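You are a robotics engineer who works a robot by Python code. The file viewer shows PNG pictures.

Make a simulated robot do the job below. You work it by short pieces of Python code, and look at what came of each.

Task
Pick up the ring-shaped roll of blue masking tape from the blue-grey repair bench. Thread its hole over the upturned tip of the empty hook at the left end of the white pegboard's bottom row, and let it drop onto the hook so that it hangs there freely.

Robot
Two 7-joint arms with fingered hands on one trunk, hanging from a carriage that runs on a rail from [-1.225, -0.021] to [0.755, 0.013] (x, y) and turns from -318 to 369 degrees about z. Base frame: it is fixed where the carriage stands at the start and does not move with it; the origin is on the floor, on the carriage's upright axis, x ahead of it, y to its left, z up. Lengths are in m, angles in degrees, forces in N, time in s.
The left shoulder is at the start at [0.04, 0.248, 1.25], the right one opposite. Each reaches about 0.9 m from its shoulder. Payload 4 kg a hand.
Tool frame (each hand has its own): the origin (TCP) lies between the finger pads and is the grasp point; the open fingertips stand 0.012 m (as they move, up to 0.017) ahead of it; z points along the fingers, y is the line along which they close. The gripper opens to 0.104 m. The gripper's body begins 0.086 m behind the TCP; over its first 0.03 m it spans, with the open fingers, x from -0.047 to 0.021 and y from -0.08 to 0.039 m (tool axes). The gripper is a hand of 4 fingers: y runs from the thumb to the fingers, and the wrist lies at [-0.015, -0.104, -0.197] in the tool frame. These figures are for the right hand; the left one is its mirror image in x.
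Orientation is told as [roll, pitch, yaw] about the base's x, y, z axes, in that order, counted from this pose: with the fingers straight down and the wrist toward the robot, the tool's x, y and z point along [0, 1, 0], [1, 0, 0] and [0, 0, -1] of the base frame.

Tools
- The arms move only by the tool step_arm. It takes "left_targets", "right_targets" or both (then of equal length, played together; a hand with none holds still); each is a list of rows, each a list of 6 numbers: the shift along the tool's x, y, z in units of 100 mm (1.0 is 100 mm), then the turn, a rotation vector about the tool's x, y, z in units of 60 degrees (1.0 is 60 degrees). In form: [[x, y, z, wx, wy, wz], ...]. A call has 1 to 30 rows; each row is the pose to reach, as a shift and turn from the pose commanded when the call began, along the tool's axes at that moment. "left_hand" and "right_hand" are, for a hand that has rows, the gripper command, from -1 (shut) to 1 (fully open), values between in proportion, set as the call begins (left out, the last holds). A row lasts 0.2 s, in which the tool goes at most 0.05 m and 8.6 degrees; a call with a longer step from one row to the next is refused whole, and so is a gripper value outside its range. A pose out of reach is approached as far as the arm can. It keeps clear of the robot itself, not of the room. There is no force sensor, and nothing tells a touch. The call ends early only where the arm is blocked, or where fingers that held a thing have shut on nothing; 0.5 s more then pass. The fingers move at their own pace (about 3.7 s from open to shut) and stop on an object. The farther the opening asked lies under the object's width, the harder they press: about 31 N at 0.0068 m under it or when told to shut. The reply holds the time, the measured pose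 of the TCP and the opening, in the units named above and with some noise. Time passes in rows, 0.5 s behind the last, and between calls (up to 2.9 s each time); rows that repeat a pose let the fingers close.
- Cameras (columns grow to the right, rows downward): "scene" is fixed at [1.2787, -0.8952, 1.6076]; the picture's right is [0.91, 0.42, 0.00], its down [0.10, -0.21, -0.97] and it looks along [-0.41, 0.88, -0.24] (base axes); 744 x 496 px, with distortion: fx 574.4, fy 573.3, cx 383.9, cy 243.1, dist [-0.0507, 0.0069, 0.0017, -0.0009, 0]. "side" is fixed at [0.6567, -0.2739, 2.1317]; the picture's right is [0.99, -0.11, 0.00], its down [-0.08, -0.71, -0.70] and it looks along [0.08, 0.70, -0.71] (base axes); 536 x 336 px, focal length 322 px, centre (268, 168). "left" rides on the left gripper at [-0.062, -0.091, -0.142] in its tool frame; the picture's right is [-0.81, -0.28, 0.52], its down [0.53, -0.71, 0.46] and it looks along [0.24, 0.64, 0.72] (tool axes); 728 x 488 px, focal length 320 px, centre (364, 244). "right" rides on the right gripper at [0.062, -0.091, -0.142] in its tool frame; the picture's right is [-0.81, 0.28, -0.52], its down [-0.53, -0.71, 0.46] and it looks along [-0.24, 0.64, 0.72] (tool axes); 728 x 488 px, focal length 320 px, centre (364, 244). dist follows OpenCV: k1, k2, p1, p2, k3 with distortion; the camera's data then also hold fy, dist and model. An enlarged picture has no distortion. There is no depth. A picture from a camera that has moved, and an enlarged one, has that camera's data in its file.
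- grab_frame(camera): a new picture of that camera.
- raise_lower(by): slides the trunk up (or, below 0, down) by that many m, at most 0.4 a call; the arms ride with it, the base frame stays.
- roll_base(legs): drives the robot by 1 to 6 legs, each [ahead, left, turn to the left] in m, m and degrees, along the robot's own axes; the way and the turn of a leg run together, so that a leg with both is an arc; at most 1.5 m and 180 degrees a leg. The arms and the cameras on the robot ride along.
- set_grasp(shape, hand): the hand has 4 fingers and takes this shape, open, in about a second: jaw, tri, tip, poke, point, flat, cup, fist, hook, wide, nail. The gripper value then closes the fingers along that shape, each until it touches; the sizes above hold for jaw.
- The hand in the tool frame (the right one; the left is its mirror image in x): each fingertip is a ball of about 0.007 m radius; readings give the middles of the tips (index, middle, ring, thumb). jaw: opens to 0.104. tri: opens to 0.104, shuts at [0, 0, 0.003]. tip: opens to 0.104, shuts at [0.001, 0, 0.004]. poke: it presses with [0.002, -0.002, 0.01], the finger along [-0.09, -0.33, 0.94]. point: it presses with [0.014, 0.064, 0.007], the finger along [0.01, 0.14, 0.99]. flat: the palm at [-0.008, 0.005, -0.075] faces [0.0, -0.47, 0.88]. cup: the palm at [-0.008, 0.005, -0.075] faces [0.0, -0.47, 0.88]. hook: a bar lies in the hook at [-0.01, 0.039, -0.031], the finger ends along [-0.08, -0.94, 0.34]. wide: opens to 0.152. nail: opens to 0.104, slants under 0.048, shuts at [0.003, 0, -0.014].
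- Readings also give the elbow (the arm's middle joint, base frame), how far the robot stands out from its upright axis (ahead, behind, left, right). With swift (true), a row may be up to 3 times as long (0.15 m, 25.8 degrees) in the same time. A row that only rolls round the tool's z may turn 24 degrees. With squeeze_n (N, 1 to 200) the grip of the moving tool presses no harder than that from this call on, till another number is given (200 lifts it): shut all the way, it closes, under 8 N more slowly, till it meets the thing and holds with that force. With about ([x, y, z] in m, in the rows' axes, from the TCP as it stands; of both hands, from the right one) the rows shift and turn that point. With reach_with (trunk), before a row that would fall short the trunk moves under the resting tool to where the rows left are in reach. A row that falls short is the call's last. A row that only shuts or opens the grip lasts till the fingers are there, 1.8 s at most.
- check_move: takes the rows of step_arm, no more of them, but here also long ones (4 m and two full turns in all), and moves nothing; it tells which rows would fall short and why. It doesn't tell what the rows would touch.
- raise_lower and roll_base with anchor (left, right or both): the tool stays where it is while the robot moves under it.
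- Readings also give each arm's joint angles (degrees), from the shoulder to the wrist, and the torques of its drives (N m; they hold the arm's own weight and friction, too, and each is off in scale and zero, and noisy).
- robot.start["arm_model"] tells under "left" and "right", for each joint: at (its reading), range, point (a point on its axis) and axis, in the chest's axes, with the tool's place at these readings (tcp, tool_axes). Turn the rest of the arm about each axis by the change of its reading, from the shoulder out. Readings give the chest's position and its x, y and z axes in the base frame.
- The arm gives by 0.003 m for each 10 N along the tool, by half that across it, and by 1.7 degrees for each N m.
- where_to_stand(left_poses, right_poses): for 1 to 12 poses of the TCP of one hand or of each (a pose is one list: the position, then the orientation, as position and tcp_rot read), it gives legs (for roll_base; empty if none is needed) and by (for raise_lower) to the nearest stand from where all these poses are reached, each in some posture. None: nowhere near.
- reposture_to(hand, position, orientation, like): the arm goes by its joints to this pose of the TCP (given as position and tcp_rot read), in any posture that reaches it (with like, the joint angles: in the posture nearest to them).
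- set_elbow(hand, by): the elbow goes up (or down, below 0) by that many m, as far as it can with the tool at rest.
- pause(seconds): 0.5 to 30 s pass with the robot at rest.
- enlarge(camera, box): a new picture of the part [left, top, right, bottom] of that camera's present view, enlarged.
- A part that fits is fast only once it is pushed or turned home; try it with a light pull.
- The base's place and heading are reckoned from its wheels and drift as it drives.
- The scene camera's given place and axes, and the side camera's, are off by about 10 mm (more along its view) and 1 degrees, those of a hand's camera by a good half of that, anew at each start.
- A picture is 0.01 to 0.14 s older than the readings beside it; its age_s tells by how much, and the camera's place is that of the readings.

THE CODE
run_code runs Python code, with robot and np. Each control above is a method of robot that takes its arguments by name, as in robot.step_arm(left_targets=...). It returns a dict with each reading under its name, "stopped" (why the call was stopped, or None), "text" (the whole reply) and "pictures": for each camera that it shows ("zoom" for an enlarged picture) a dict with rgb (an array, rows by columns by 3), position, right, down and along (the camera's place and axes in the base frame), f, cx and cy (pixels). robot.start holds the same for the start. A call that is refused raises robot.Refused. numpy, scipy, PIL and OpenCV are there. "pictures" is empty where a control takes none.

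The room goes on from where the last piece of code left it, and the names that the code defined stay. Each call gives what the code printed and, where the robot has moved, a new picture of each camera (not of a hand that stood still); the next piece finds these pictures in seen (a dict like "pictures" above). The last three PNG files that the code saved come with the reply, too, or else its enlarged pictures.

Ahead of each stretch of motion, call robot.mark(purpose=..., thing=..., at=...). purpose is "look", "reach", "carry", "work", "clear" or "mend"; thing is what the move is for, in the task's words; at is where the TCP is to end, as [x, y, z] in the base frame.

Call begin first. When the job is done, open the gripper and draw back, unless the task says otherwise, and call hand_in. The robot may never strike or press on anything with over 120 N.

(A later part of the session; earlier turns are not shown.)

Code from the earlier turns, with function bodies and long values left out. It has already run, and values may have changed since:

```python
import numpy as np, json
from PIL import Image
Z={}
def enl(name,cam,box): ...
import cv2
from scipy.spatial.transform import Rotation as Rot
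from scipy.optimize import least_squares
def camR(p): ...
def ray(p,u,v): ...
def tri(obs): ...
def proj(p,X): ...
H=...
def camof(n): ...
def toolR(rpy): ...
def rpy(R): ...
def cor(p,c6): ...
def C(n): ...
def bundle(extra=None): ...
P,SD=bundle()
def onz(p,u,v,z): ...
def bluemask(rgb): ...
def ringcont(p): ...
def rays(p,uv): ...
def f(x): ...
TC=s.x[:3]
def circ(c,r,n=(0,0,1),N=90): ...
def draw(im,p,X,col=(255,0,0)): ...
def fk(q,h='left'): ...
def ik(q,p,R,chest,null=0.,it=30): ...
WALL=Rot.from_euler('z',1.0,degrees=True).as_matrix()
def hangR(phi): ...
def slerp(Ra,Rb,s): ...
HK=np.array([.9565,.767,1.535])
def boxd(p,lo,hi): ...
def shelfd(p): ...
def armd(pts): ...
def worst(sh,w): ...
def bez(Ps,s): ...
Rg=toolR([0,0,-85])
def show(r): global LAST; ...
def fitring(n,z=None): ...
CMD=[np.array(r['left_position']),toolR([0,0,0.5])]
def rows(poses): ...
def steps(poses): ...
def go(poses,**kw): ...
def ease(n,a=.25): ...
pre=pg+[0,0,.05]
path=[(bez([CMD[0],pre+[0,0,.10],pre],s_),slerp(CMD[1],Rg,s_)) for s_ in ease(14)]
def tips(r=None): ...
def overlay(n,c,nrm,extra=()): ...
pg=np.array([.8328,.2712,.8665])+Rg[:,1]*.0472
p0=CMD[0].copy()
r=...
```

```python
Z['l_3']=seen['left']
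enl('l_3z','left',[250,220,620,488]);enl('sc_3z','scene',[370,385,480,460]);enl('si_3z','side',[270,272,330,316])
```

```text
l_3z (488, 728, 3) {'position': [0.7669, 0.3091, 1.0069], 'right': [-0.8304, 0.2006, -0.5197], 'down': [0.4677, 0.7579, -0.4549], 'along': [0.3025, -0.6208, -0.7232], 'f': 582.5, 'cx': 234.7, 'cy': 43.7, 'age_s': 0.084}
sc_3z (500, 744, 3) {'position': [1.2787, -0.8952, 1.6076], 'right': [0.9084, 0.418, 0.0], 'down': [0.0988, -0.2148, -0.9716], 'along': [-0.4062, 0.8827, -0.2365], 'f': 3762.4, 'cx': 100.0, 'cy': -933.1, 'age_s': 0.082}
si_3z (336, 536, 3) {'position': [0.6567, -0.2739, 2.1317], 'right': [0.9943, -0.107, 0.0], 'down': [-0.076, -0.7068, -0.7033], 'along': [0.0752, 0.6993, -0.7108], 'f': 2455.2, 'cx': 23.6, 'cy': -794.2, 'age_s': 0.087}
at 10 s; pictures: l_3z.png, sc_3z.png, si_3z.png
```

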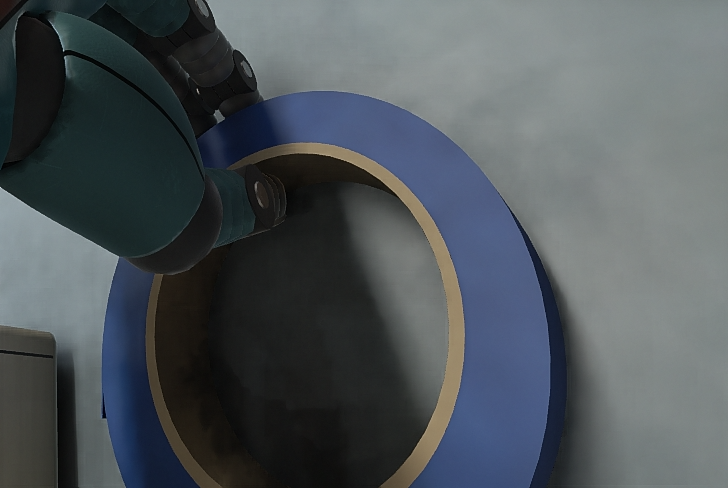

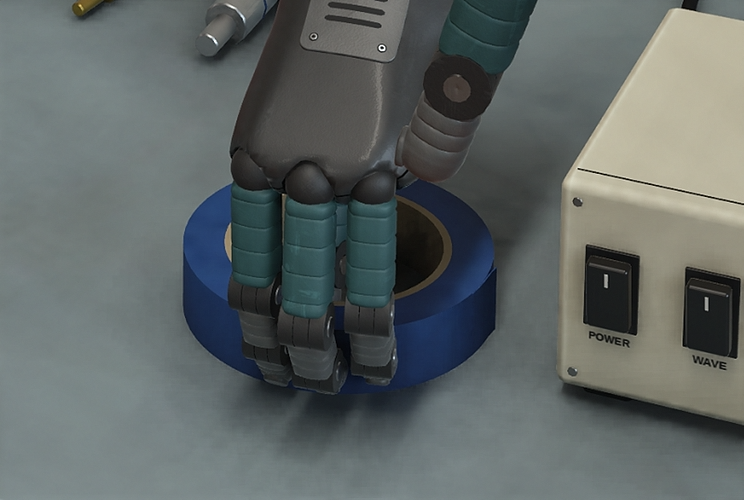

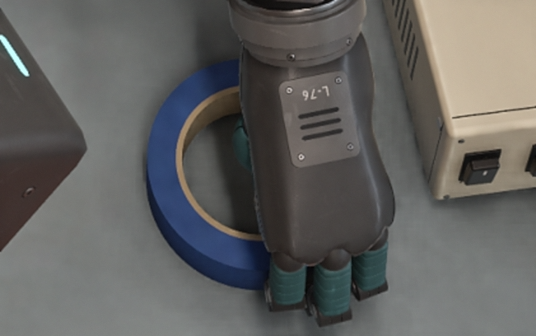

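```python
def coreedge(p,step=4):
    a=cv2.GaussianBlur(p['rgb'],(3,3),0).astype(float)
    g=(a[...,2]-a[...,0])/(a[...,2]+a[...,0]+8)
    blue=((g>.2)&(a[...,2]>a[...,1]*1.2)).astype(np.uint8);card=((g<-.13)&(a[...,0]>45)).astype(np.uint8)
    k=np.ones((7,7),np.uint8);near=(cv2.dilate(blue,k)>0)&(cv2.dilate(card,k)>0)
    d=a[...,2]-a[...,0];pts=[]
    for ax in (0,1):
        d2=np.roll(d,-1,ax);m=near&(d*d2<0);v,u=np.nonzero(m);t=d[m]/(d[m]-d2[m])
        pts.append(np.c_[u+(t if ax==1 else 0),v+(t if ax==0 else 0)])
    return np.vstack(pts)[::step]
def fitpose(ns,c0,n0,rr=.0413):
    D=[rays(C(n),coreedge(Z[n])) for n in ns];n0=np.array(n0,float)
    a=np.cross(n0,[1,0,0]);a/=np.linalg.norm(a);b=np.cross(n0,a)
    def nn(x): n=n0+a*x[3]+b*x[4];return n/np.linalg.norm(n)
    def f(x):
        n=nn(x);r=[]
        for o,d in D:
            X=o+d*(((x[:3]-o)@n)/(d@n))[:,None];r+=list(np.linalg.norm(X-x[:3],axis=1)-rr)
        return np.array(r)
    s=least_squares(f,np.r_[c0,0,0],loss='cauchy',f_scale=.001,x_scale=[.01,.01,.01,.2,.2])
    return s.x[:3],nn(s.x),np.median(np.abs(s.fun)),[len(d) for o,d in D]
print(fitpose(['sc_tape','si_tape','l_tape','r_tape'],TC,[0,0,1]))
print(fitpose(['l_2z'],TC,[0,0,1]))
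Rt=toolR(LAST['left_tcp_rot']);pt=np.array(LAST['left_position'])
for ns in (['l_3z'],['sc_3z','si_3z'],['l_3z','sc_3z','si_3z']):
    c,n,e,k=fitpose(ns,TC+[0,0,.008],[0,0,1]);print(ns,c,n,e,k,'tool',Rt.T@(c-pt),Rt.T@n)
for nm in ('l_3z','sc_3z','si_3z'): overlay(nm,c,n,[circ(c-n*.024,.0563,n)])
```

```text
(array([0.8341, 0.2702, 0.8737]), array([0.0017, 0.0049, 1.    ]), np.float64(0.0002259727010283548), [191, 186, 238, 315])
(array([0.8337, 0.2703, 0.8725]), array([-0.0016, -0.0044,  1.    ]), np.float64(1.629543823911464e-05), [202])
['l_3z'] [0.8319 0.2698 0.873 ] [-0.0003 -0.0008  1.    ] 1.1246731089299689e-05 [222] tool [-0.0021 -0.0466 -0.0076] [ 0.0031  0.0025 -1.    ]
['sc_3z', 'si_3z'] [0.8319 0.2706 0.8745] [0.0125 0.0096 0.9999] 0.00010936398802311592 [68, 72] tool [-0.0021 -0.0474 -0.0091] [ 0.0168 -0.0067 -0.9998]
['l_3z', 'sc_3z', 'si_3z'] [0.8317 0.2705 0.8746] [0.0244 0.0048 0.9997] 0.00020215171428793893 [222, 68, 72] tool [-0.0023 -0.0473 -0.0091] [ 0.0283 -0.0008 -0.9996]
at 10 s; pictures: l_3z.png, sc_3z.png, si_3z.png
```

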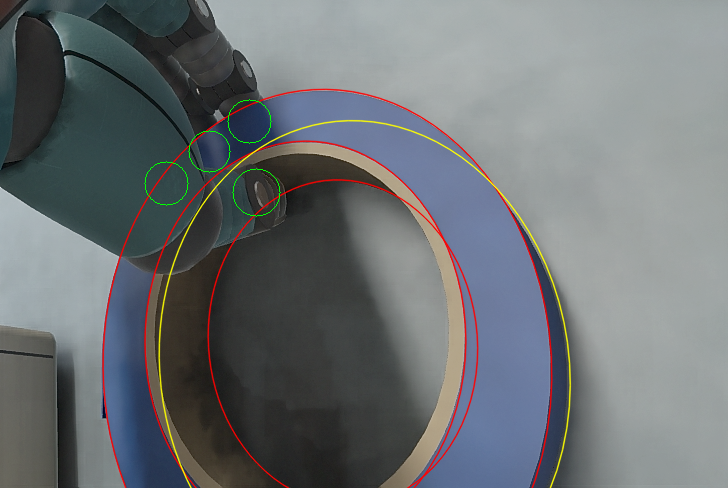

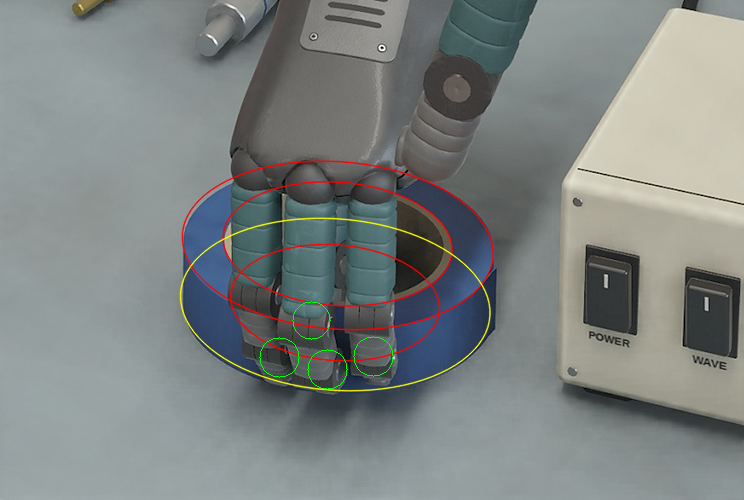

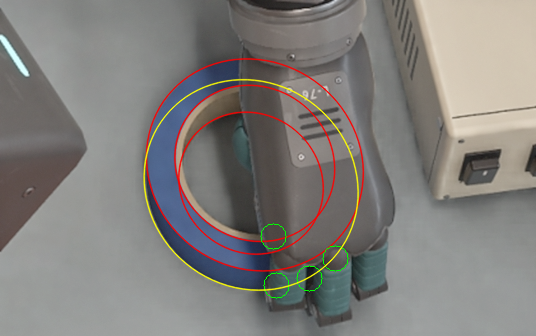

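```python
RC=np.array([-.002,-.0468,.004])   # ring's middle in the tool frame
Rh=hangR(-40)
ph=HK-Rh@RC+Rh[:,1]*.004;pp=ph-Rh[:,2]*.085
robot.mark(purpose='carry',thing='roll of blue masking tape',at=[float(v) for v in ph])
p1=pg+[.012,.006,.12]
r=go([(bez([pg,pg+[0,0,.07],p1],s_),Rg) for s_ in (.06,.2,.42,.68,.9,1)])
enl('l_4z','left',[250,220,620,488]);enl('sc_4z','scene',[360,320,500,460])
def inhand(n):
    Rt=toolR(LAST['left_tcp_rot']);pt=np.array(LAST['left_position'])
    c,nn,e,k=fitpose([n],pt+Rt@(RC-[0,0,.012]),-Rt[:,2]);print(n,c,nn,e,k,'tool',Rt.T@(c-pt),Rt.T@nn);return c,nn
c,n=inhand('l_4z')
```

```text
{'stopped': None, 'time': 11.4, 'left_position': [0.8476, 0.2305, 0.9844], 'left_tcp_rot': [0.2, -0.1, -84.8], 'left_grip_width': 0.0081, 'left_shape': 'jaw', 'left_fingertips': [[-0.0048, 0.0128, 0.0041], [0.0109, 0.0101, 0.0035], [0.026, 0.006, -0.0002], [-0.0015, -0.0118, 0.0016]], 'left_joint angles': [24.5, 56.3, -23.7, 117.9, 91.0, -81.4, -45.2], 'left_joint torques': [11.61, 6.47, 8.37, 3.8, 0.42, 0.48, -0.18], 'left_elbow': [0.567, 0.5182, 1.0913], "left joints allow a turn about the tool's z of": [150.0, -120.0], 'robot x, y, heading': [0.4233, 0.0095, 0.5], 'stands out': [0.703, 0.094, 0.595, 0.465], 'chest position': [0.4278, 0.0078, 1.2499]}
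elbow-shelf 0.191
err [-0.0013  0.0003 -0.0021] [-0.0818 -0.2081  0.2002]
l_4z (488, 728, 3) {'position': [0.7767, 0.3149, 1.1275], 'right': [-0.8301, 0.1982, -0.5211], 'down': [0.4673, 0.7573, -0.4562], 'along': [0.3043, -0.6222, -0.7213], 'f': 582.5, 'cx': 234.7, 'cy': 43.7, 'age_s': 0.077}
sc_4z (500, 744, 3) {'position': [1.2787, -0.8952, 1.6076], 'right': [0.9084, 0.418, 0.0], 'down': [0.0988, -0.2148, -0.9716], 'along': [-0.4062, 0.8827, -0.2365], 'f': 2024.7, 'cx': 207.5, 'cy': -271.7, 'age_s': 0.074}
l_4z [0.839  0.2746 0.9937] [-0.0298  0.0018  0.9996] 1.2129501784322039e-05 [227] tool [-0.0045 -0.0447 -0.0094] [-0.026  -0.0027 -0.9997]
at 11 s; pictures: scene, left, side, l_4z.png, sc_4z.png
```

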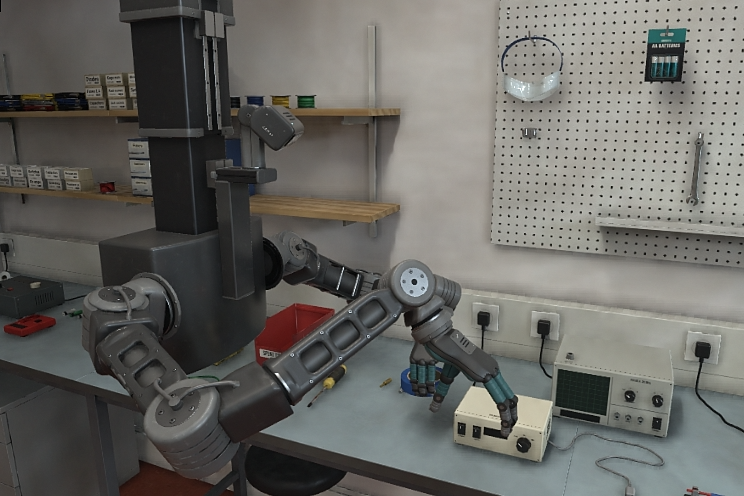

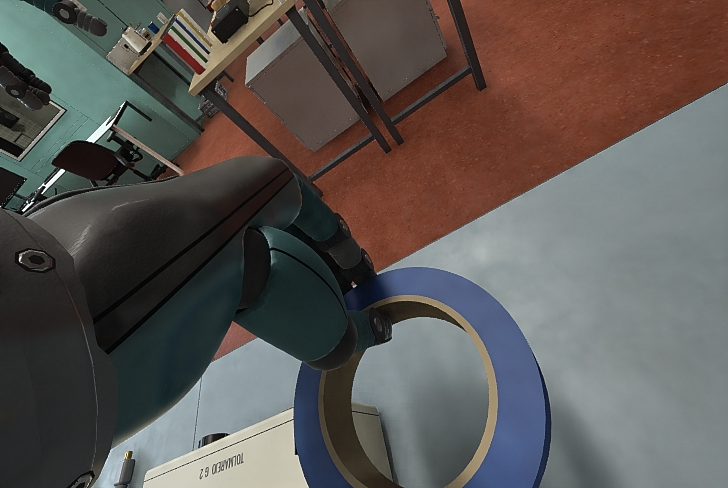

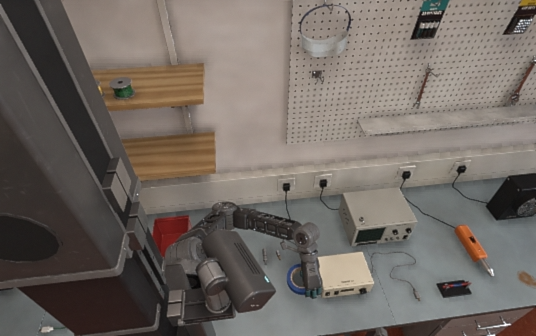

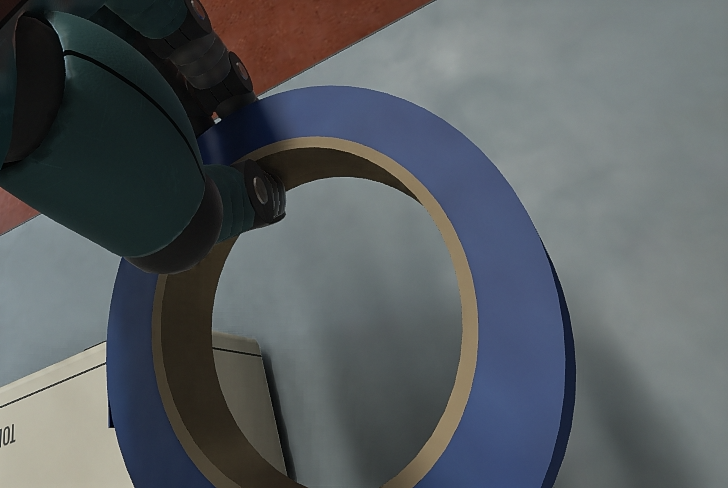

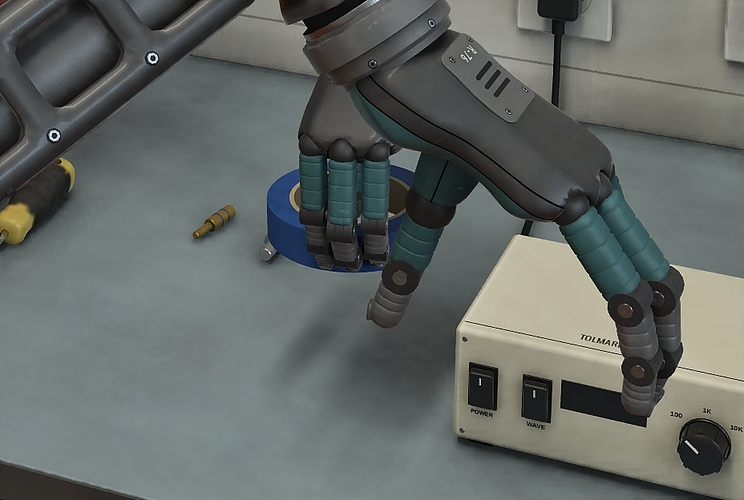

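```python
RC=np.array([-.004,-.0455,.003])
ph=HK-Rh@RC+Rh[:,1]*.004;pp=ph-Rh[:,2]*.085
ch=np.array(LAST['chest position'])
carry=[(bez([p1,p1+[.03,.012,.12],[1.06,.34,1.25],[1.01,.52,1.503],pp],s_),slerp(Rg,Rh,np.clip(s_/.95,0,1))) for s_ in ease(25,.18)]
print(steps(carry),pp)
for null in (0.,.02):
    q=np.array(LAST['left_joint angles'])
    for i,(p,R) in enumerate(carry):
        q,e,pts=ik(q,p,R,ch,null,15)
        if i%2==0: print('  ',i,p.round(3),q.round(),round(e,3),pts[3].round(3),round(armd(pts),3),np.round(worst(pts[1],pts[5]),3))
    print()
print(robot.check_move(left_targets=rows(carry+[(ph,Rh)]))['text'])
```

```text
(np.float64(0.04177736674704393), np.float64(5.058524178719203)) [0.9985 0.6797 1.5062]
   0 [0.85  0.23  0.989] [ 25.  57. -23. 118.  91. -82. -44.] 0.0 [0.571 0.522 1.092] 0.184 [0.039 0.399]
   2 [0.857 0.234 1.01 ] [ 29.  57. -25. 120.  88. -85. -40.] 0.0 [0.584 0.52  1.099] 0.18 [0.039 0.393]
   4 [0.878 0.246 1.055] [ 40.  55. -28. 119.  83. -93. -34.] 0.0 [0.617 0.513 1.115] 0.175 [0.049 0.395]
   6 [0.908 0.269 1.109] [  53.   51.  -32.  115.   78. -102.  -31.] 0.0 [0.655 0.499 1.14 ] 0.175 [0.068 0.414]
   8 [0.94  0.3   1.167] [  65.   48.  -36.  109.   72. -111.  -33.] 0.0 [0.686 0.486 1.174] 0.177 [0.091 0.445]
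   10 [0.968 0.34  1.229] [  78.   48.  -44.  100.   67. -114.  -38.] 0.003 [0.701 0.483 1.224] 0.168 [0.114 0.48 ]
   12 [0.99  0.387 1.293] [  93.   49.  -55.   92.   63. -114.  -44.] 0.003 [0.7   0.483 1.278] 0.159 [0.132 0.515]
   14 [1.004 0.441 1.356] [ 103.   48.  -62.   83.   55. -114.  -53.] 0.001 [0.697 0.479 1.316] 0.159 [0.147 0.546]
   16 [1.01  0.499 1.413] [ 109.   47.  -66.   76.   46. -112.  -62.] 0.0 [0.691 0.476 1.34 ] 0.16 [0.155 0.571]
   18 [1.009 0.561 1.462] [ 114.   48.  -70.   70.   37. -106.  -70.] 0.0 [0.681 0.478 1.356] 0.156 [0.155 0.59 ]
   20 [1.004 0.624 1.495] [116.  50. -74.  66.  29. -98. -74.] 0.0 [0.67  0.487 1.359] 0.144 [0.145 0.601]
   22 [1.    0.666 1.505] [117.  52. -75.  62.  26. -93. -77.] 0.0 [0.663 0.494 1.358] 0.137 [0.138 0.61 ]
   24 [0.999 0.68  1.506] [117.  52. -75.  61.  26. -91. -78.] 0.0 [0.661 0.495 1.359] 0.135 [0.136 0.615]

   0 [0.85  0.23  0.989] [ 25.  58. -24. 118.  91. -81. -44.] 0.0 [0.571 0.523 1.095] 0.181 [0.039 0.399]
   2 [0.857 0.234 1.01 ] [ 31.  58. -27. 120.  89. -83. -40.] 0.0 [0.584 0.525 1.108] 0.171 [0.039 0.393]
   4 [0.878 0.246 1.055] [ 43.  57. -32. 119.  85. -90. -33.] 0.0 [0.615 0.521 1.13 ] 0.161 [0.049 0.395]
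   6 [0.908 0.269 1.109] [ 57.  55. -38. 115.  81. -98. -31.] 0.0 [0.65  0.511 1.161] 0.155 [0.068 0.414]
   8 [0.94  0.3   1.167] [  71.   53.  -44.  109.   77. -106.  -32.] 0.0 [0.677 0.501 1.2  ] 0.152 [0.091 0.445]
   10 [0.968 0.34  1.229] [  83.   51.  -51.  100.   71. -111.  -37.] 0.0 [0.692 0.493 1.243] 0.152 [0.114 0.48 ]
   12 [0.99  0.387 1.293] [  95.   49.  -58.   92.   65. -113.  -44.] 0.0 [0.697 0.486 1.284] 0.155 [0.132 0.515]
   14 [1.004 0.441 1.356] [ 104.   48.  -65.   83.   57. -113.  -53.] 0.0 [0.694 0.48  1.32 ] 0.157 [0.147 0.546]
   16 [1.01  0.499 1.413] [ 111.   48.  -70.   76.   48. -111.  -61.] 0.0 [0.686 0.478 1.346] 0.157 [0.155 0.571]
   18 [1.009 0.561 1.462] [ 116.   49.  -74.   70.   39. -105.  -69.] 0.0 [0.677 0.48  1.361] 0.154 [0.155 0.59 ]
   20 [1.004 0.624 1.495] [118.  51. -76.  66.  31. -98. -74.] 0.0 [0.667 0.488 1.362] 0.144 [0.145 0.601]
   22 [1.    0.666 1.505] [117.  52. -75.  62.  27. -92. -77.] 0.0 [0.662 0.494 1.359] 0.136 [0.138 0.61 ]
   24 [0.999 0.68  1.506] [117.  52. -74.  61.  26. -91. -78.] 0.0 [0.662 0.494 1.357] 0.136 [0.136 0.615]

every row is in reach
left fingertips at the last pose, as now bent (base frame): [[1.003, 0.769, 1.494], [1.011, 0.769, 1.508], [1.018, 0.765, 1.523], [0.986, 0.767, 1.513]]
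at 11 s; pictures: scene, side
```

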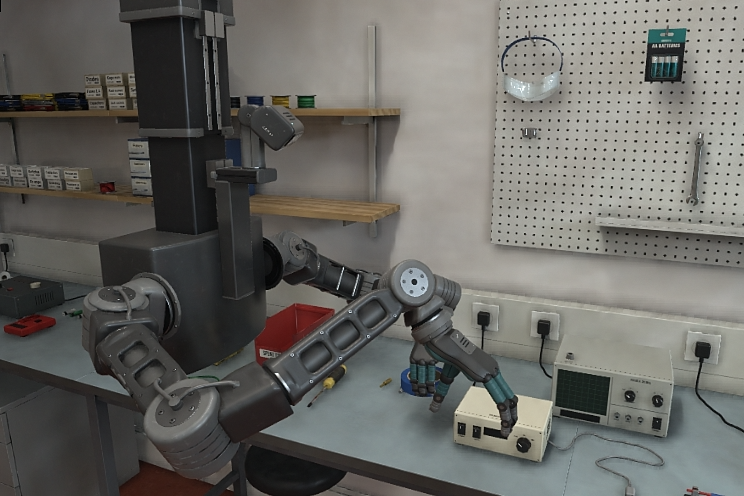

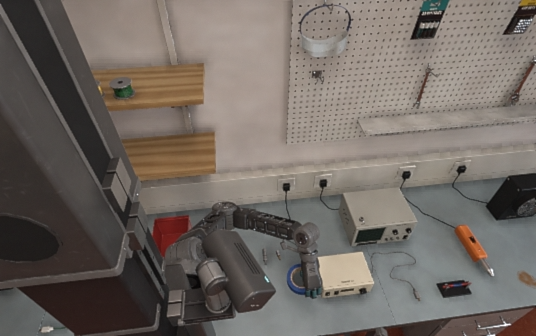

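```python
def mk(k,tilt):
    out=[]
    for s_ in ease(25,.18):
        u=1-(1-s_)**k
        R=Rot.from_euler('y',-tilt*np.sin(np.pi*s_),degrees=True).as_matrix()@slerp(Rg,Rh,u)
        out.append((bez([p1,p1+[.04,.012,.12],[1.09,.35,1.25],[1.02,.53,1.503],pp],s_),R))
    return out
for k,tilt in [(1,0),(1.5,0),(2,0),(1,12),(1.3,12),(1,20),(1.3,20)]:
    cr=mk(k,tilt);q=np.array(LAST['left_joint angles']);Q=[];D=[]
    for p,R in cr:
        q,e,pts=ik(q,p,R,ch,0,15);Q.append(q);D.append(armd(pts))
    print(k,tilt,np.round(steps(cr),3),np.min(Q,0).round(),np.max(Q,0).round(),round(min(D[:18]),3),round(min(D),3))
```

```text
1 0 [0.042 4.806] [  25.   45.  -71.   60.   24. -114.  -79.] [116.  57. -23. 119.  91. -82. -33.] 0.171 0.137
1.5 0 [0.042 6.797] [  25.   46.  -72.   61.   25. -114.  -79.] [116.  57. -23. 121.  91. -82. -29.] 0.161 0.136
2 0 [0.042 8.546] [  25.   46.  -76.   61.   27. -114.  -77.] [118.  57. -23. 123.  91. -82. -26.] 0.155 0.135
1 12 [0.042 5.642] [  24.   46.  -60.   61.   17. -111.  -83.] [109.  57. -23. 122.  91. -81. -34.] 0.163 0.144
1.3 12 [0.042 6.825] [  24.   47.  -59.   61.   17. -112.  -83.] [109.  57. -23. 123.  91. -81. -30.] 0.162 0.145
1 20 [0.042 6.4  ] [  24.   47.  -57.   61.   15. -107.  -84.] [108.  58. -23. 124.  91. -81. -34.] 0.152 0.147
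1.3 20 [0.042 7.529] [  24.   48.  -56.   61.   15. -107.  -84.] [108.  58. -23. 126.  91. -81. -30.] 0.157 0.147
at 11 s; pictures: none, as the robot has not moved
```

```python
carry=mk(1,18)
t=robot.check_move(left_targets=rows(carry+[(ph,Rh)]))['text'];print(t)
if t.startswith('every row'):
    robot.mark(purpose='carry',thing='roll of blue masking tape',at=[float(v) for v in ph])
    r=go(carry)
    enl('l_5z','left',[250,220,620,488]);enl('sc_5z','scene',[460,70,610,190]);enl('si_5z','side',[280,45,380,125])
    c,n=inhand('l_5z')
```

```text
every row is in reach
left fingertips at the last pose, as now bent (base frame): [[1.003, 0.769, 1.494], [1.011, 0.769, 1.508], [1.018, 0.765, 1.523], [0.986, 0.767, 1.513]]
{'stopped': None, 'time': 16.8, 'left_position': [0.9972, 0.6781, 1.5061], 'left_tcp_rot': [90.1, 40.0, 1.1], 'left_grip_width': 0.0076, 'left_shape': 'jaw', 'left_fingertips': [[-0.0051, 0.0124, 0.0031], [0.0109, 0.0101, 0.0035], [0.0267, 0.0046, -0.0008], [0.0001, -0.0116, 0.0021]], 'left_joint angles': [107.5, 48.6, -56.1, 60.0, 14.7, -92.8, -83.7], 'left_joint torques': [16.74, -3.55, 5.88, 3.71, -0.8, 0.73, -0.23], 'left_elbow': [0.682, 0.4856, 1.3366], "left joints allow a turn about the tool's z of": [30.0, -180.0], 'robot x, y, heading': [0.4233, 0.0095, 0.5], 'stands out': [0.703, 0.094, 0.68, 0.465], 'chest position': [0.4278, 0.0077, 1.2499]}
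elbow-shelf 0.152
err [-0.0013 -0.0016 -0.0001] [0.0766 0.0014 0.0357]
l_5z (488, 728, 3) {'position': [0.8896, 0.5347, 1.5173], 'right': [-0.7411, 0.5045, -0.443], 'down': [-0.2125, 0.4497, 0.8675], 'along': [0.6369, 0.7371, -0.2261], 'f': 582.5, 'cx': 234.7, 'cy': 43.7, 'age_s': 0.069}
sc_5z (500, 744, 3) {'position': [1.2787, -0.8952, 1.6076], 'right': [0.9084, 0.418, 0.0], 'down': [0.0988, -0.2148, -0.9716], 'along': [-0.4062, 0.8827, -0.2365], 'f': 2339.4, 'cx': -250.7, 'cy': 717.5, 'age_s': 0.067}
si_5z (336, 536, 3) {'position': [0.6567, -0.2739, 2.1317], 'right': [0.9943, -0.107, 0.0], 'down': [-0.076, -0.7068, -0.7033], 'along': [0.0752, 0.6993, -0.7108], 'f': 1350.4, 'cx': 7.6, 'cy': 516.6, 'age_s': 0.071}
l_5z [0.9596 0.6691 1.5336] [ 0.0141 -0.9993 -0.0354] 1.944798590748642e-05 [228] tool [-0.0032 -0.0466 -0.0083] [-0.0287  0.0188 -0.9994]
at 17 s; pictures: scene, left, side, l_5z.png, sc_5z.png, si_5z.png
```

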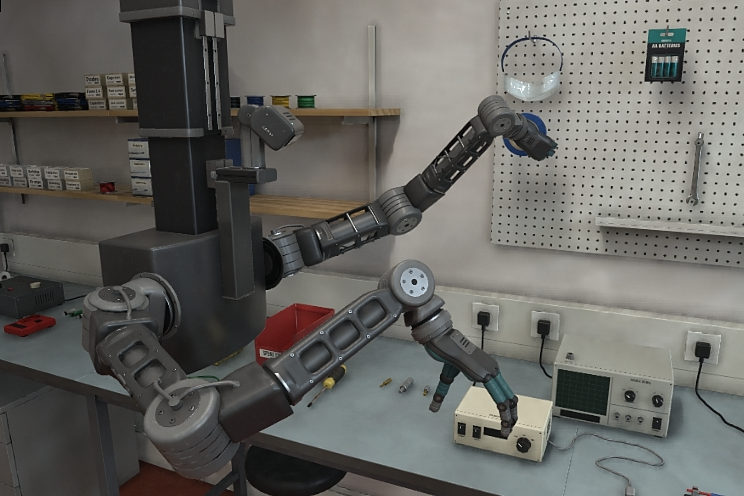

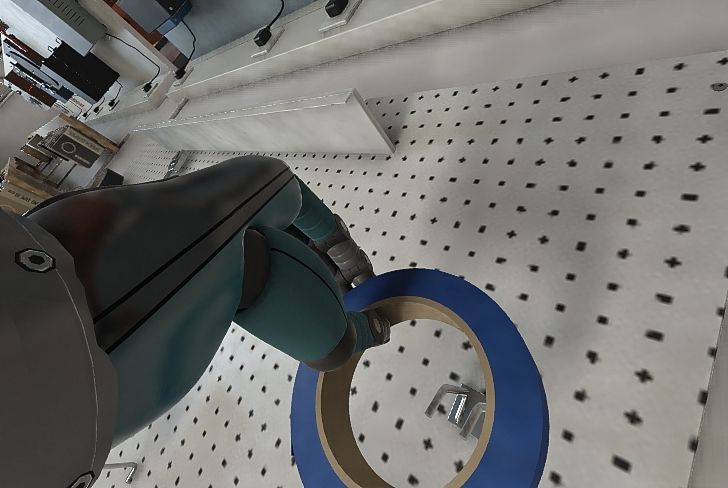

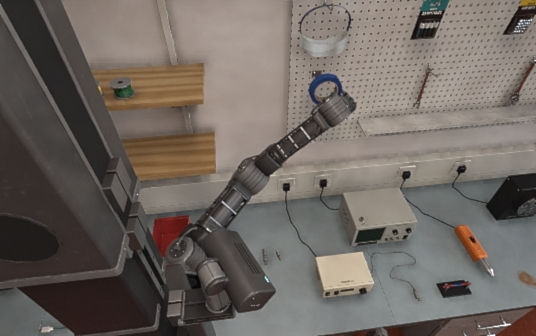

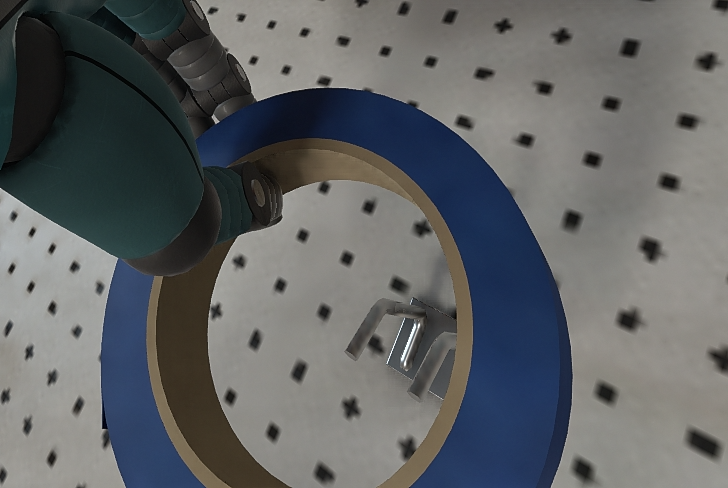

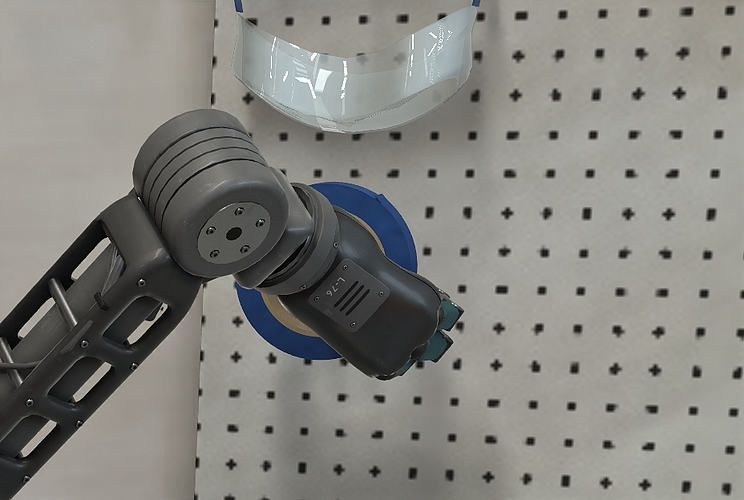

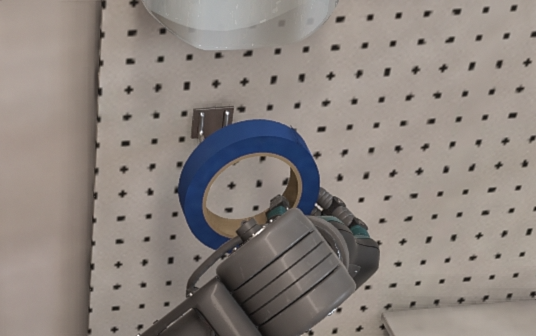

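```python
Z['l_5']=seen['left']
enl('l_5h','left',[400,365,520,445]);enl('si_5h','side',[295,64,361,108])
c5,n5=c,n
print(fitpose(['si_5h'],c,n))
HOOKL=[np.array([P['tip'+s],P['bend'+s],P['root'+s]]) for s in 'LR']+[np.array([P[k] for k in('plTL','plTR','plBR','plBL','plTL')])]
for nm in ('l_5h','si_5h','sc_5z'): overlay(nm,c,n,HOOKL)
```

```text
l_5h (488, 728, 3) {'position': [0.8896, 0.5347, 1.5173], 'right': [-0.7411, 0.5045, -0.443], 'down': [-0.2125, 0.4497, 0.8675], 'along': [0.6369, 0.7371, -0.2261], 'f': 1940.6, 'cx': -218.4, 'cy': -732.7, 'age_s': 0.069}
si_5h (336, 536, 3) {'position': [0.6567, -0.2739, 2.1317], 'right': [0.9943, -0.107, 0.0], 'down': [-0.076, -0.7068, -0.7033], 'along': [0.0752, 0.6993, -0.7108], 'f': 2455.2, 'cx': -190.2, 'cy': 794.2, 'age_s': 0.071}
(array([0.9622, 0.6733, 1.5317]), array([ 0.0133, -0.9993, -0.0342]), np.float64(2.4873266135191918e-05), [131])
at 17 s; pictures: l_5h.png, si_5h.png, sc_5z.png
```

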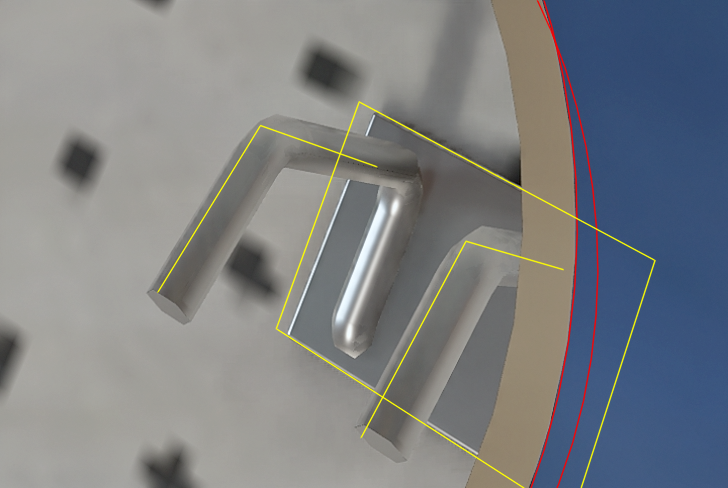

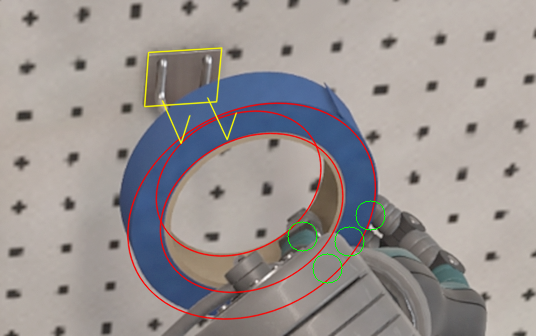

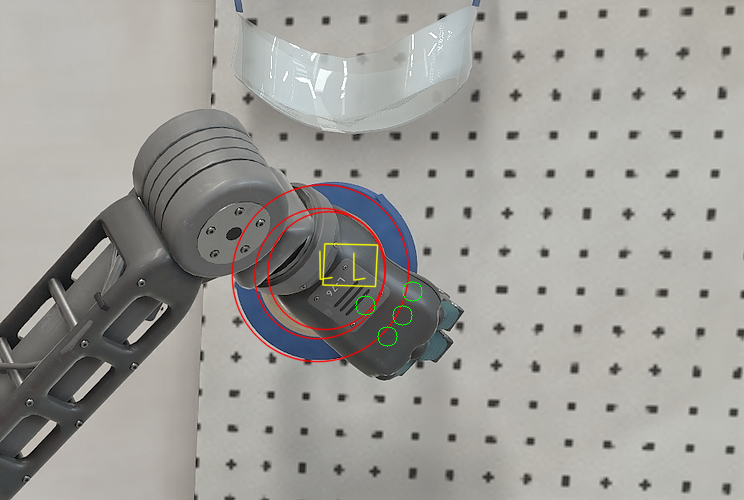

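```python
def shiftfit(nm,c,n):
    p=C(nm);o,d=rays(p,coreedge(Z[nm],2));v=c-o;v/=np.linalg.norm(v);a=np.cross(v,[0,0,1]);a/=np.linalg.norm(a);b=np.cross(v,a)
    def f(x):
        oo=o+a*x[0]+b*x[1];X=oo+d*(((c-oo)@n)/(d@n))[:,None];return np.linalg.norm(X-c,axis=1)-.0413
    s=least_squares(f,[0,0],loss='cauchy',f_scale=.001,x_scale=.01);return a*s.x[0]+b*s.x[1],np.median(np.abs(s.fun)),len(d)
enl('sc_5h','scene',[485,103,575,165])
ssi=shiftfit('si_5h',c5,n5);ssc=shiftfit('sc_5h',c5,n5);print(ssi,ssc)
def sh(nm,s):
    p=dict(C(nm));p['position']=p['position']+s;return p
HL={'tipR':(167,306),'tipL':(381,443),'bendR':(273,142),'bendL':(484,253),'rootR':(398,175),'plBR':(375,113),'plTR':(288,334)}
P2={}
for k,uv in HL.items():
    P2[k],e=tri([(sh('sc_hook',ssc[0]),*H[k][0]),(sh('si_hook',ssi[0]),*H[k][1]),(C('l_5h'),*uv)])
    print(k,P2[k],e,tri([(sh('si_hook',ssi[0]),*H[k][1]),(C('l_5h'),*uv)]))
```

```text
sc_5h (500, 744, 3) {'position': [1.2787, -0.8952, 1.6076], 'right': [0.9084, 0.418, 0.0], 'down': [0.0988, -0.2148, -0.9716], 'along': [-0.4062, 0.8827, -0.2365], 'f': 4531.1, 'cx': -790.0, 'cy': 1120.1, 'age_s': 0.067}
(array([-0.0013,  0.    , -0.0006]), np.float64(0.00012841069964393548), 261) (array([-0.0016, -0.0003, -0.0007]), np.float64(0.000181197292855248), 151)
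tipR [0.9663 0.7381 1.5445] [0.0009, 0.0004, 0.0006] (array([0.9663, 0.7379, 1.5451]), [0.0002, 0.0002])
tipL [0.9439 0.7378 1.545 ] [0.0002, 0.0002, 0.0001] (array([0.9439, 0.7379, 1.5451]), [0.0002, 0.0002])
bendR [0.9657 0.746  1.5263] [0.0013, 0.0008, 0.0008] (array([0.9658, 0.7458, 1.5271]), [0.0005, 0.0005])
bendL [0.9434 0.7456 1.5262] [0.0009, 0.0008, 0.0005] (array([0.9436, 0.7456, 1.5266]), [0.0004, 0.0004])
rootR [0.9656 0.7882 1.525 ] [0.0004, 0.0004, 0.0007] (array([0.9651, 0.787 , 1.5252]), [0.0004, 0.0004])
plBR [0.972  0.7931 1.5196] [0.0005, 0.0003, 0.0008] (array([0.9714, 0.7916, 1.5202]), [0.0003, 0.0003])
plTR [0.9718 0.7938 1.5475] [0.0002, 0.0, 0.0002] (array([0.9717, 0.7936, 1.5477]), [0.0, 0.0])
at 17 s; pictures: sc_5h.png
```

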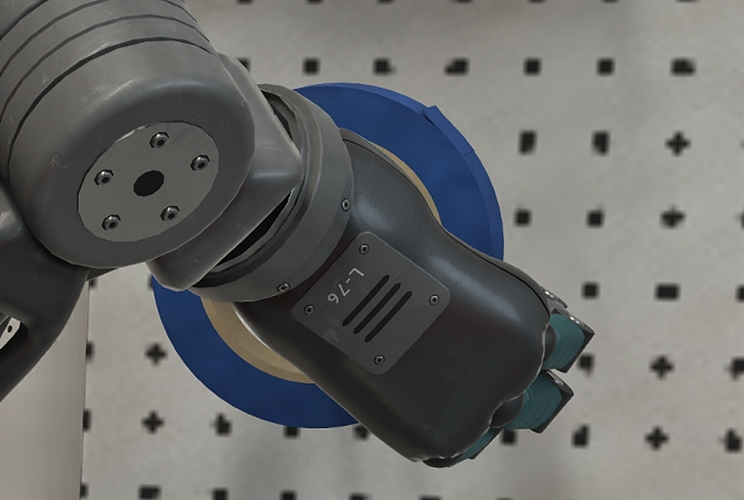

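```python
Rt=toolR(LAST['left_tcp_rot']);pt=np.array(LAST['left_position'])
def ontoolx(nm,u,v,x):
    o,d=ray(C(nm),u,v);o=Rt.T@(o-pt);d=Rt.T@d;return o+d*(x-o[0])/d[0]
for x in(-.008,-.010,-.012): print('pin',ontoolx('l_5z',259,191,x))
for x in(0,.004,-.004): print('knuckle',ontoolx('l_5z',172,225,x))
enl('si_5t','side',[322,86,346,104]);enl('l_5t','left',[300,290,420,380])
```

```text
pin [-0.008  -0.0211 -0.0144]
pin [-0.01   -0.0238 -0.0194]
pin [-0.012  -0.0265 -0.0243]
knuckle [ 0.     -0.0349 -0.0455]
knuckle [ 0.004  -0.0312 -0.039 ]
knuckle [-0.004  -0.0386 -0.0519]
si_5t (336, 536, 3) {'position': [0.6567, -0.2739, 2.1317], 'right': [0.9943, -0.107, 0.0], 'down': [-0.076, -0.7068, -0.7033], 'along': [0.0752, 0.6993, -0.7108], 'f': 5144.3, 'cx': -788.0, 'cy': 1336.0, 'age_s': 0.071}
l_5t (488, 728, 3) {'position': [0.8896, 0.5347, 1.5173], 'right': [-0.7411, 0.5045, -0.443], 'down': [-0.2125, 0.4497, 0.8675], 'along': [0.6369, 0.7371, -0.2261], 'f': 1734.5, 'cx': 385.7, 'cy': -249.4, 'age_s': 0.069}
at 17 s; pictures: si_5t.png, l_5t.png
```

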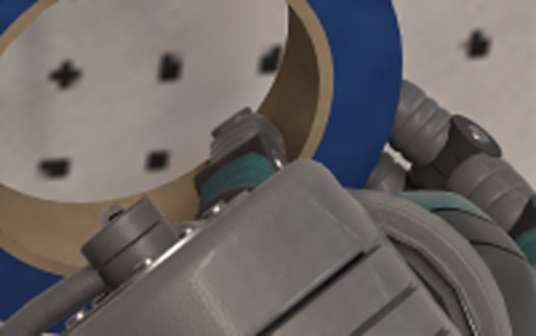

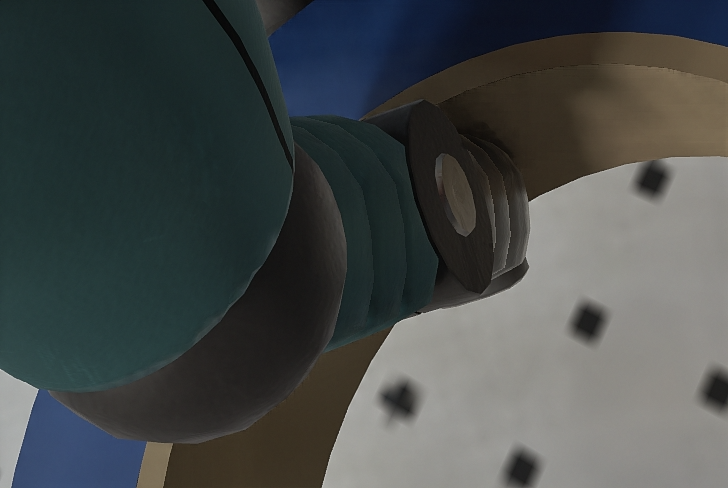

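```python
cT=Rt.T@(c5-pt);nT=Rt.T@n5
P2['rootL']=P2['rootR']-[.0224,.0004,0]
W=np.array([P2[a+s]+(P2[b+s]-P2[a+s])*t for s in 'LR' for a,b in(('tip','bend'),('bend','root')) for t in np.linspace(0,1,8)])
TH=np.array([[0,-.0116,.002,.009],[0,-.024,-.018,.011],[0,-.036,-.045,.013]]);TH=np.array([a+(b-a)*t for a,b in zip(TH,TH[1:]) for t in np.linspace(0,1,8)])
def clear(p,R):
    X=(W-p)@R;dt=(np.linalg.norm(X[:,None]-TH[None,:,:3],axis=2)-TH[:,3]).min()-.0027
    h=-(X-cT)@nT;rad=np.linalg.norm(X-cT+np.outer(h,nT),axis=1)
    dr=np.hypot(np.maximum(0,np.maximum(-h,h-.024)),np.maximum(0,.038-rad)).min()-.0027
    return dt,dr
Rh2=Rot.from_rotvec(np.cross(-Rh@nT,WALL[:,1])).as_matrix()@Rh
mid=cT-nT*.012
best=[]
for dx in np.arange(0,.0141,.002):
    for dz in np.arange(-.014,.0041,.002):
        p=np.array([.9547+dx,.767,1.535+dz])-Rh2@mid
        cl=np.min([clear(p-WALL[:,1]*t,Rh2) for t in np.linspace(0,.05,11)],0);best.append((cl.min(),dx,dz,cl,p))
best.sort(key=lambda b:-b[0])
for b in best[:6]:print(np.round(b[:3],4),b[3],b[4])
print(CMD[0],pt)
```

```text
[0.0074 0.014  0.    ] [0.0074 0.0081] [1.0065 0.7631 1.5072]
[ 0.0073  0.014  -0.002 ] [0.0079 0.0073] [1.0065 0.7631 1.5052]
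[ 0.007  0.012 -0.006] [0.007 0.007] [1.0045 0.7631 1.5012]
[0.007 0.014 0.002] [0.007  0.0074] [1.0065 0.7631 1.5092]
[0.0066 0.014  0.004 ] [0.0066 0.0066] [1.0065 0.7631 1.5112]
[ 0.0064  0.012  -0.004 ] [0.0064 0.0081] [1.0045 0.7631 1.5032]
[0.9985 0.6797 1.5062] [0.9972 0.6781 1.5061]
at 17 s; pictures: none, as the robot has not moved
```

```python
OFF=np.array([.001,.0012,.0003])
pin=np.array([.9547+.011,.767,1.535-.006])-Rh2@mid+OFF
seat=np.array([.9547,.767,1.4955])-Rh2@mid+OFF
p0,Rc=CMD[0].copy(),CMD[1].copy();ax=WALL[:,1];L=(pin-p0)@ax;lat=pin-p0-ax*L
path=[]
for s_ in ease(10,.3):
    u=min(1,s_/.35);u=u*(2-u);path.append((p0+ax*L*s_+lat*u,slerp(Rc,Rh2,u)))
print(np.array([clear(p-OFF,R) for p,R in path]).T)
t=robot.check_move(left_targets=rows(path+[(seat,Rh2)]))['text'];print(t)
if t.startswith('every row'):
    robot.mark(purpose='carry',thing='roll of blue masking tape',at=[float(v) for v in seat])
    r=go(path)
    enl('l_6z','left',[250,220,620,488]);enl('sc_6z','scene',[470,80,590,180]);enl('si_6z','side',[288,52,354,100])
    c,n=inhand('l_6z');print(fitpose(['si_6z'],c,n))
```

```text
[[0.0562 0.0526 0.0461 0.0377 0.0298 0.0225 0.0153 0.0099 0.0071 0.0061]
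 [0.044  0.0368 0.0257 0.0145 0.008  0.0078 0.0078 0.011  0.0125 0.0126]]
every row is in reach
left fingertips at the last pose, as now bent (base frame): [[0.999, 0.767, 1.456], [1.007, 0.769, 1.47], [1.014, 0.764, 1.485], [0.984, 0.766, 1.475]]
{'stopped': None, 'time': 19.3, 'left_position': [1.0038, 0.7643, 1.5019], 'left_tcp_rot': [87.8, 39.9, -0.3], 'left_grip_width': 0.008, 'left_shape': 'jaw', 'left_fingertips': [[-0.0051, 0.0124, 0.0031], [0.0109, 0.0101, 0.0035], [0.0268, 0.0057, 0.0008], [0.0001, -0.0116, 0.0021]], 'left_joint angles': [112.4, 45.0, -54.9, 38.5, 13.9, -78.7, -90.9], 'left_joint torques': [17.18, -5.33, 4.04, 5.68, -0.63, 0.95, -0.25], 'left_elbow': [0.6855, 0.4703, 1.3603], "left joints allow a turn about the tool's z of": [10.0, -160.0], 'robot x, y, heading': [0.4233, 0.0095, 0.5], 'stands out': [0.703, 0.094, 0.765, 0.465], 'chest position': [0.4278, 0.0077, 1.2499]}
elbow-shelf 0.17
err [-0.0007 -0.      0.0004] [ 0.2663 -0.0777 -0.1151]
l_6z (488, 728, 3) {'position': [0.8962, 0.6207, 1.5169], 'right': [-0.7417, 0.4885, -0.4596], 'down': [-0.2156, 0.4752, 0.853], 'along': [0.6351, 0.7318, -0.2472], 'f': 582.5, 'cx': 234.7, 'cy': 43.7, 'age_s': 0.075}
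sc_6z (500, 744, 3) {'position': [1.2787, -0.8952, 1.6076], 'right': [0.9084, 0.418, 0.0], 'down': [0.0988, -0.2148, -0.9716], 'along': [-0.4062, 0.8827, -0.2365], 'f': 2811.6, 'cx': -350.4, 'cy': 810.6, 'age_s': 0.073}
si_6z (336, 536, 3) {'position': [0.6567, -0.2739, 2.1317], 'right': [0.9943, -0.107, 0.0], 'down': [-0.076, -0.7068, -0.7033], 'along': [0.0752, 0.6993, -0.7108], 'f': 2250.6, 'cx': -103.0, 'cy': 812.0, 'age_s': 0.077}
l_6z [0.9664 0.7557 1.5299] [ 0.0251 -0.9997  0.0022] 1.4793377594975177e-05 [226] tool [-0.0028 -0.0467 -0.0087] [-0.0173  0.0219 -0.9996]
(array([0.9694, 0.7585, 1.5281]), array([ 0.0247, -0.9997,  0.0027]), np.float64(2.497258198413954e-05), [95])
at 19 s; pictures: scene, left, side, l_6z.png, sc_6z.png, si_6z.png
```

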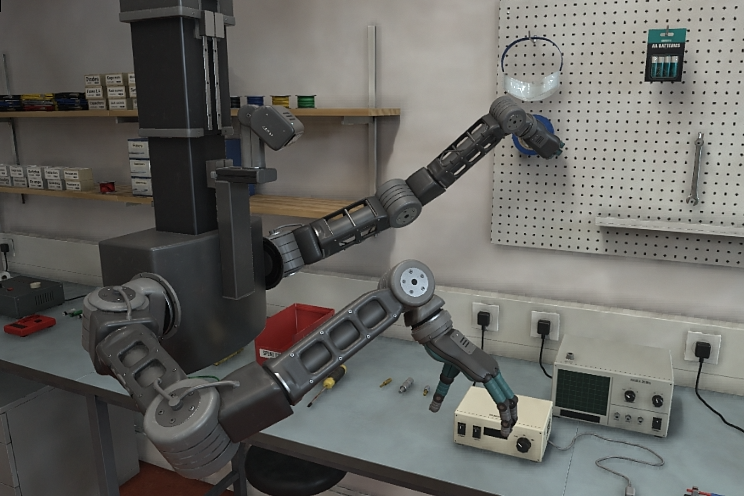

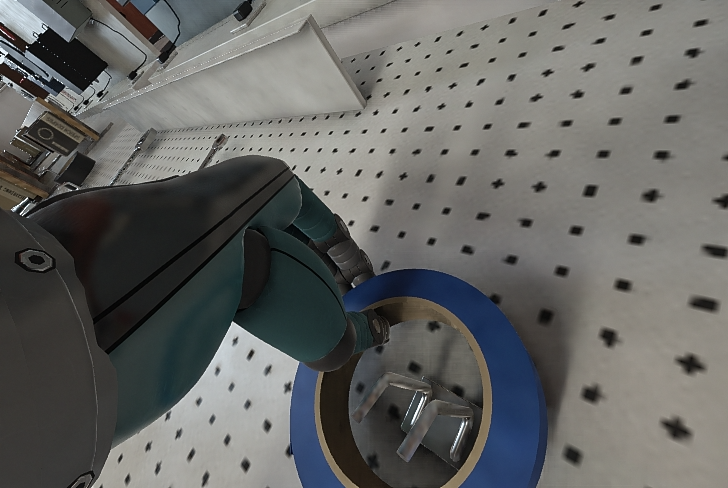

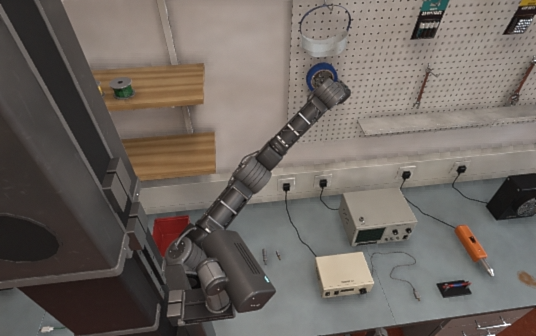

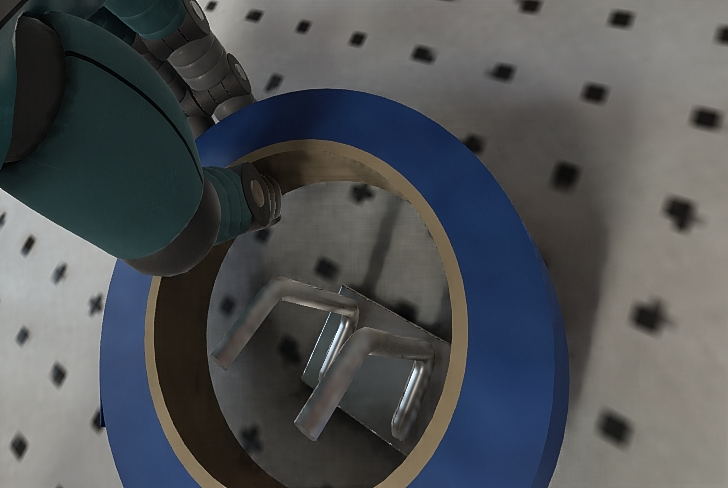

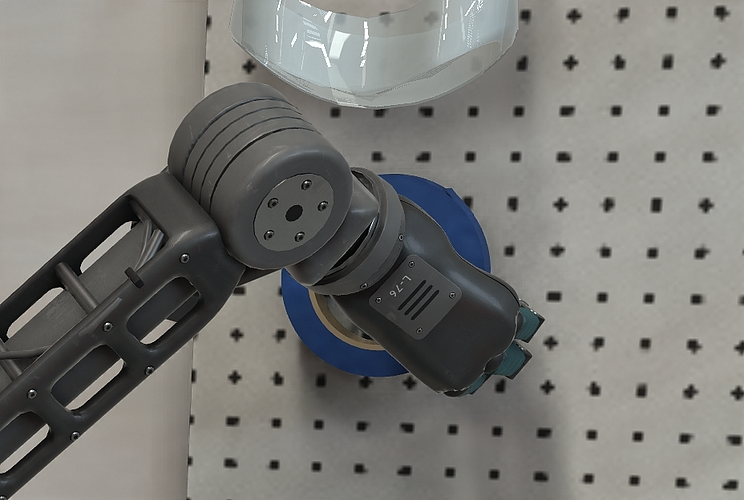

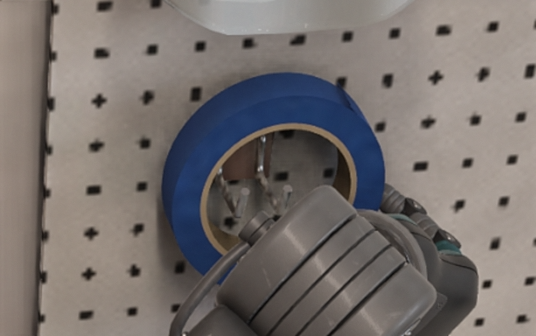

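```python
H6={'tipR':(219,363),'tipL':(306,431),'bendR':(279,288),'bendL':(366,340),'rootR':(348,308),'plBR':(343,285),'plTR':(302,380)}
for k,uv in H6.items():
    print(k,proj(C('l_6z'),P2[k])[0].round(),uv,tri([(C('l_6z'),*uv),(C('l_5h'),*HL[k])])[0],tri([(C('l_6z'),*uv),(sh('si_hook',ssi[0]),*H[k][1])]))
print('near face',c,'far face',c-n*.024)
```

```text
tipR [216. 358.] (219, 363) [0.9677 0.7425 1.5459] (array([0.966 , 0.7386, 1.545 ]), [0.0006, 0.0006])
tipL [302. 428.] (306, 431) [0.9448 0.7425 1.5458] (array([0.9437, 0.7383, 1.545 ]), [0.0005, 0.0005])
bendR [274. 283.] (279, 288) [0.9678 0.7532 1.5273] (array([0.9658, 0.7473, 1.5266]), [0.001, 0.001])
bendL [361. 335.] (366, 340) [0.9455 0.7557 1.5271] (array([0.9432, 0.7463, 1.5265]), [0.0009, 0.0009])
rootR [344. 307.] (348, 308) [0.9665 0.7932 1.5252] (array([0.9652, 0.7883, 1.5246]), [0.0006, 0.0006])
plBR [339. 281.] (343, 285) [0.9743 0.8022 1.5202] (array([0.9711, 0.7925, 1.5199]), [0.0008, 0.0008])
plTR [299. 376.] (302, 380) [0.9737 0.8008 1.5488] (array([0.9712, 0.7936, 1.5479]), [0.0006, 0.0006])
near face [0.9664 0.7557 1.5299] far face [0.9658 0.7797 1.5299]
at 19 s; pictures: none, as the robot has not moved
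```

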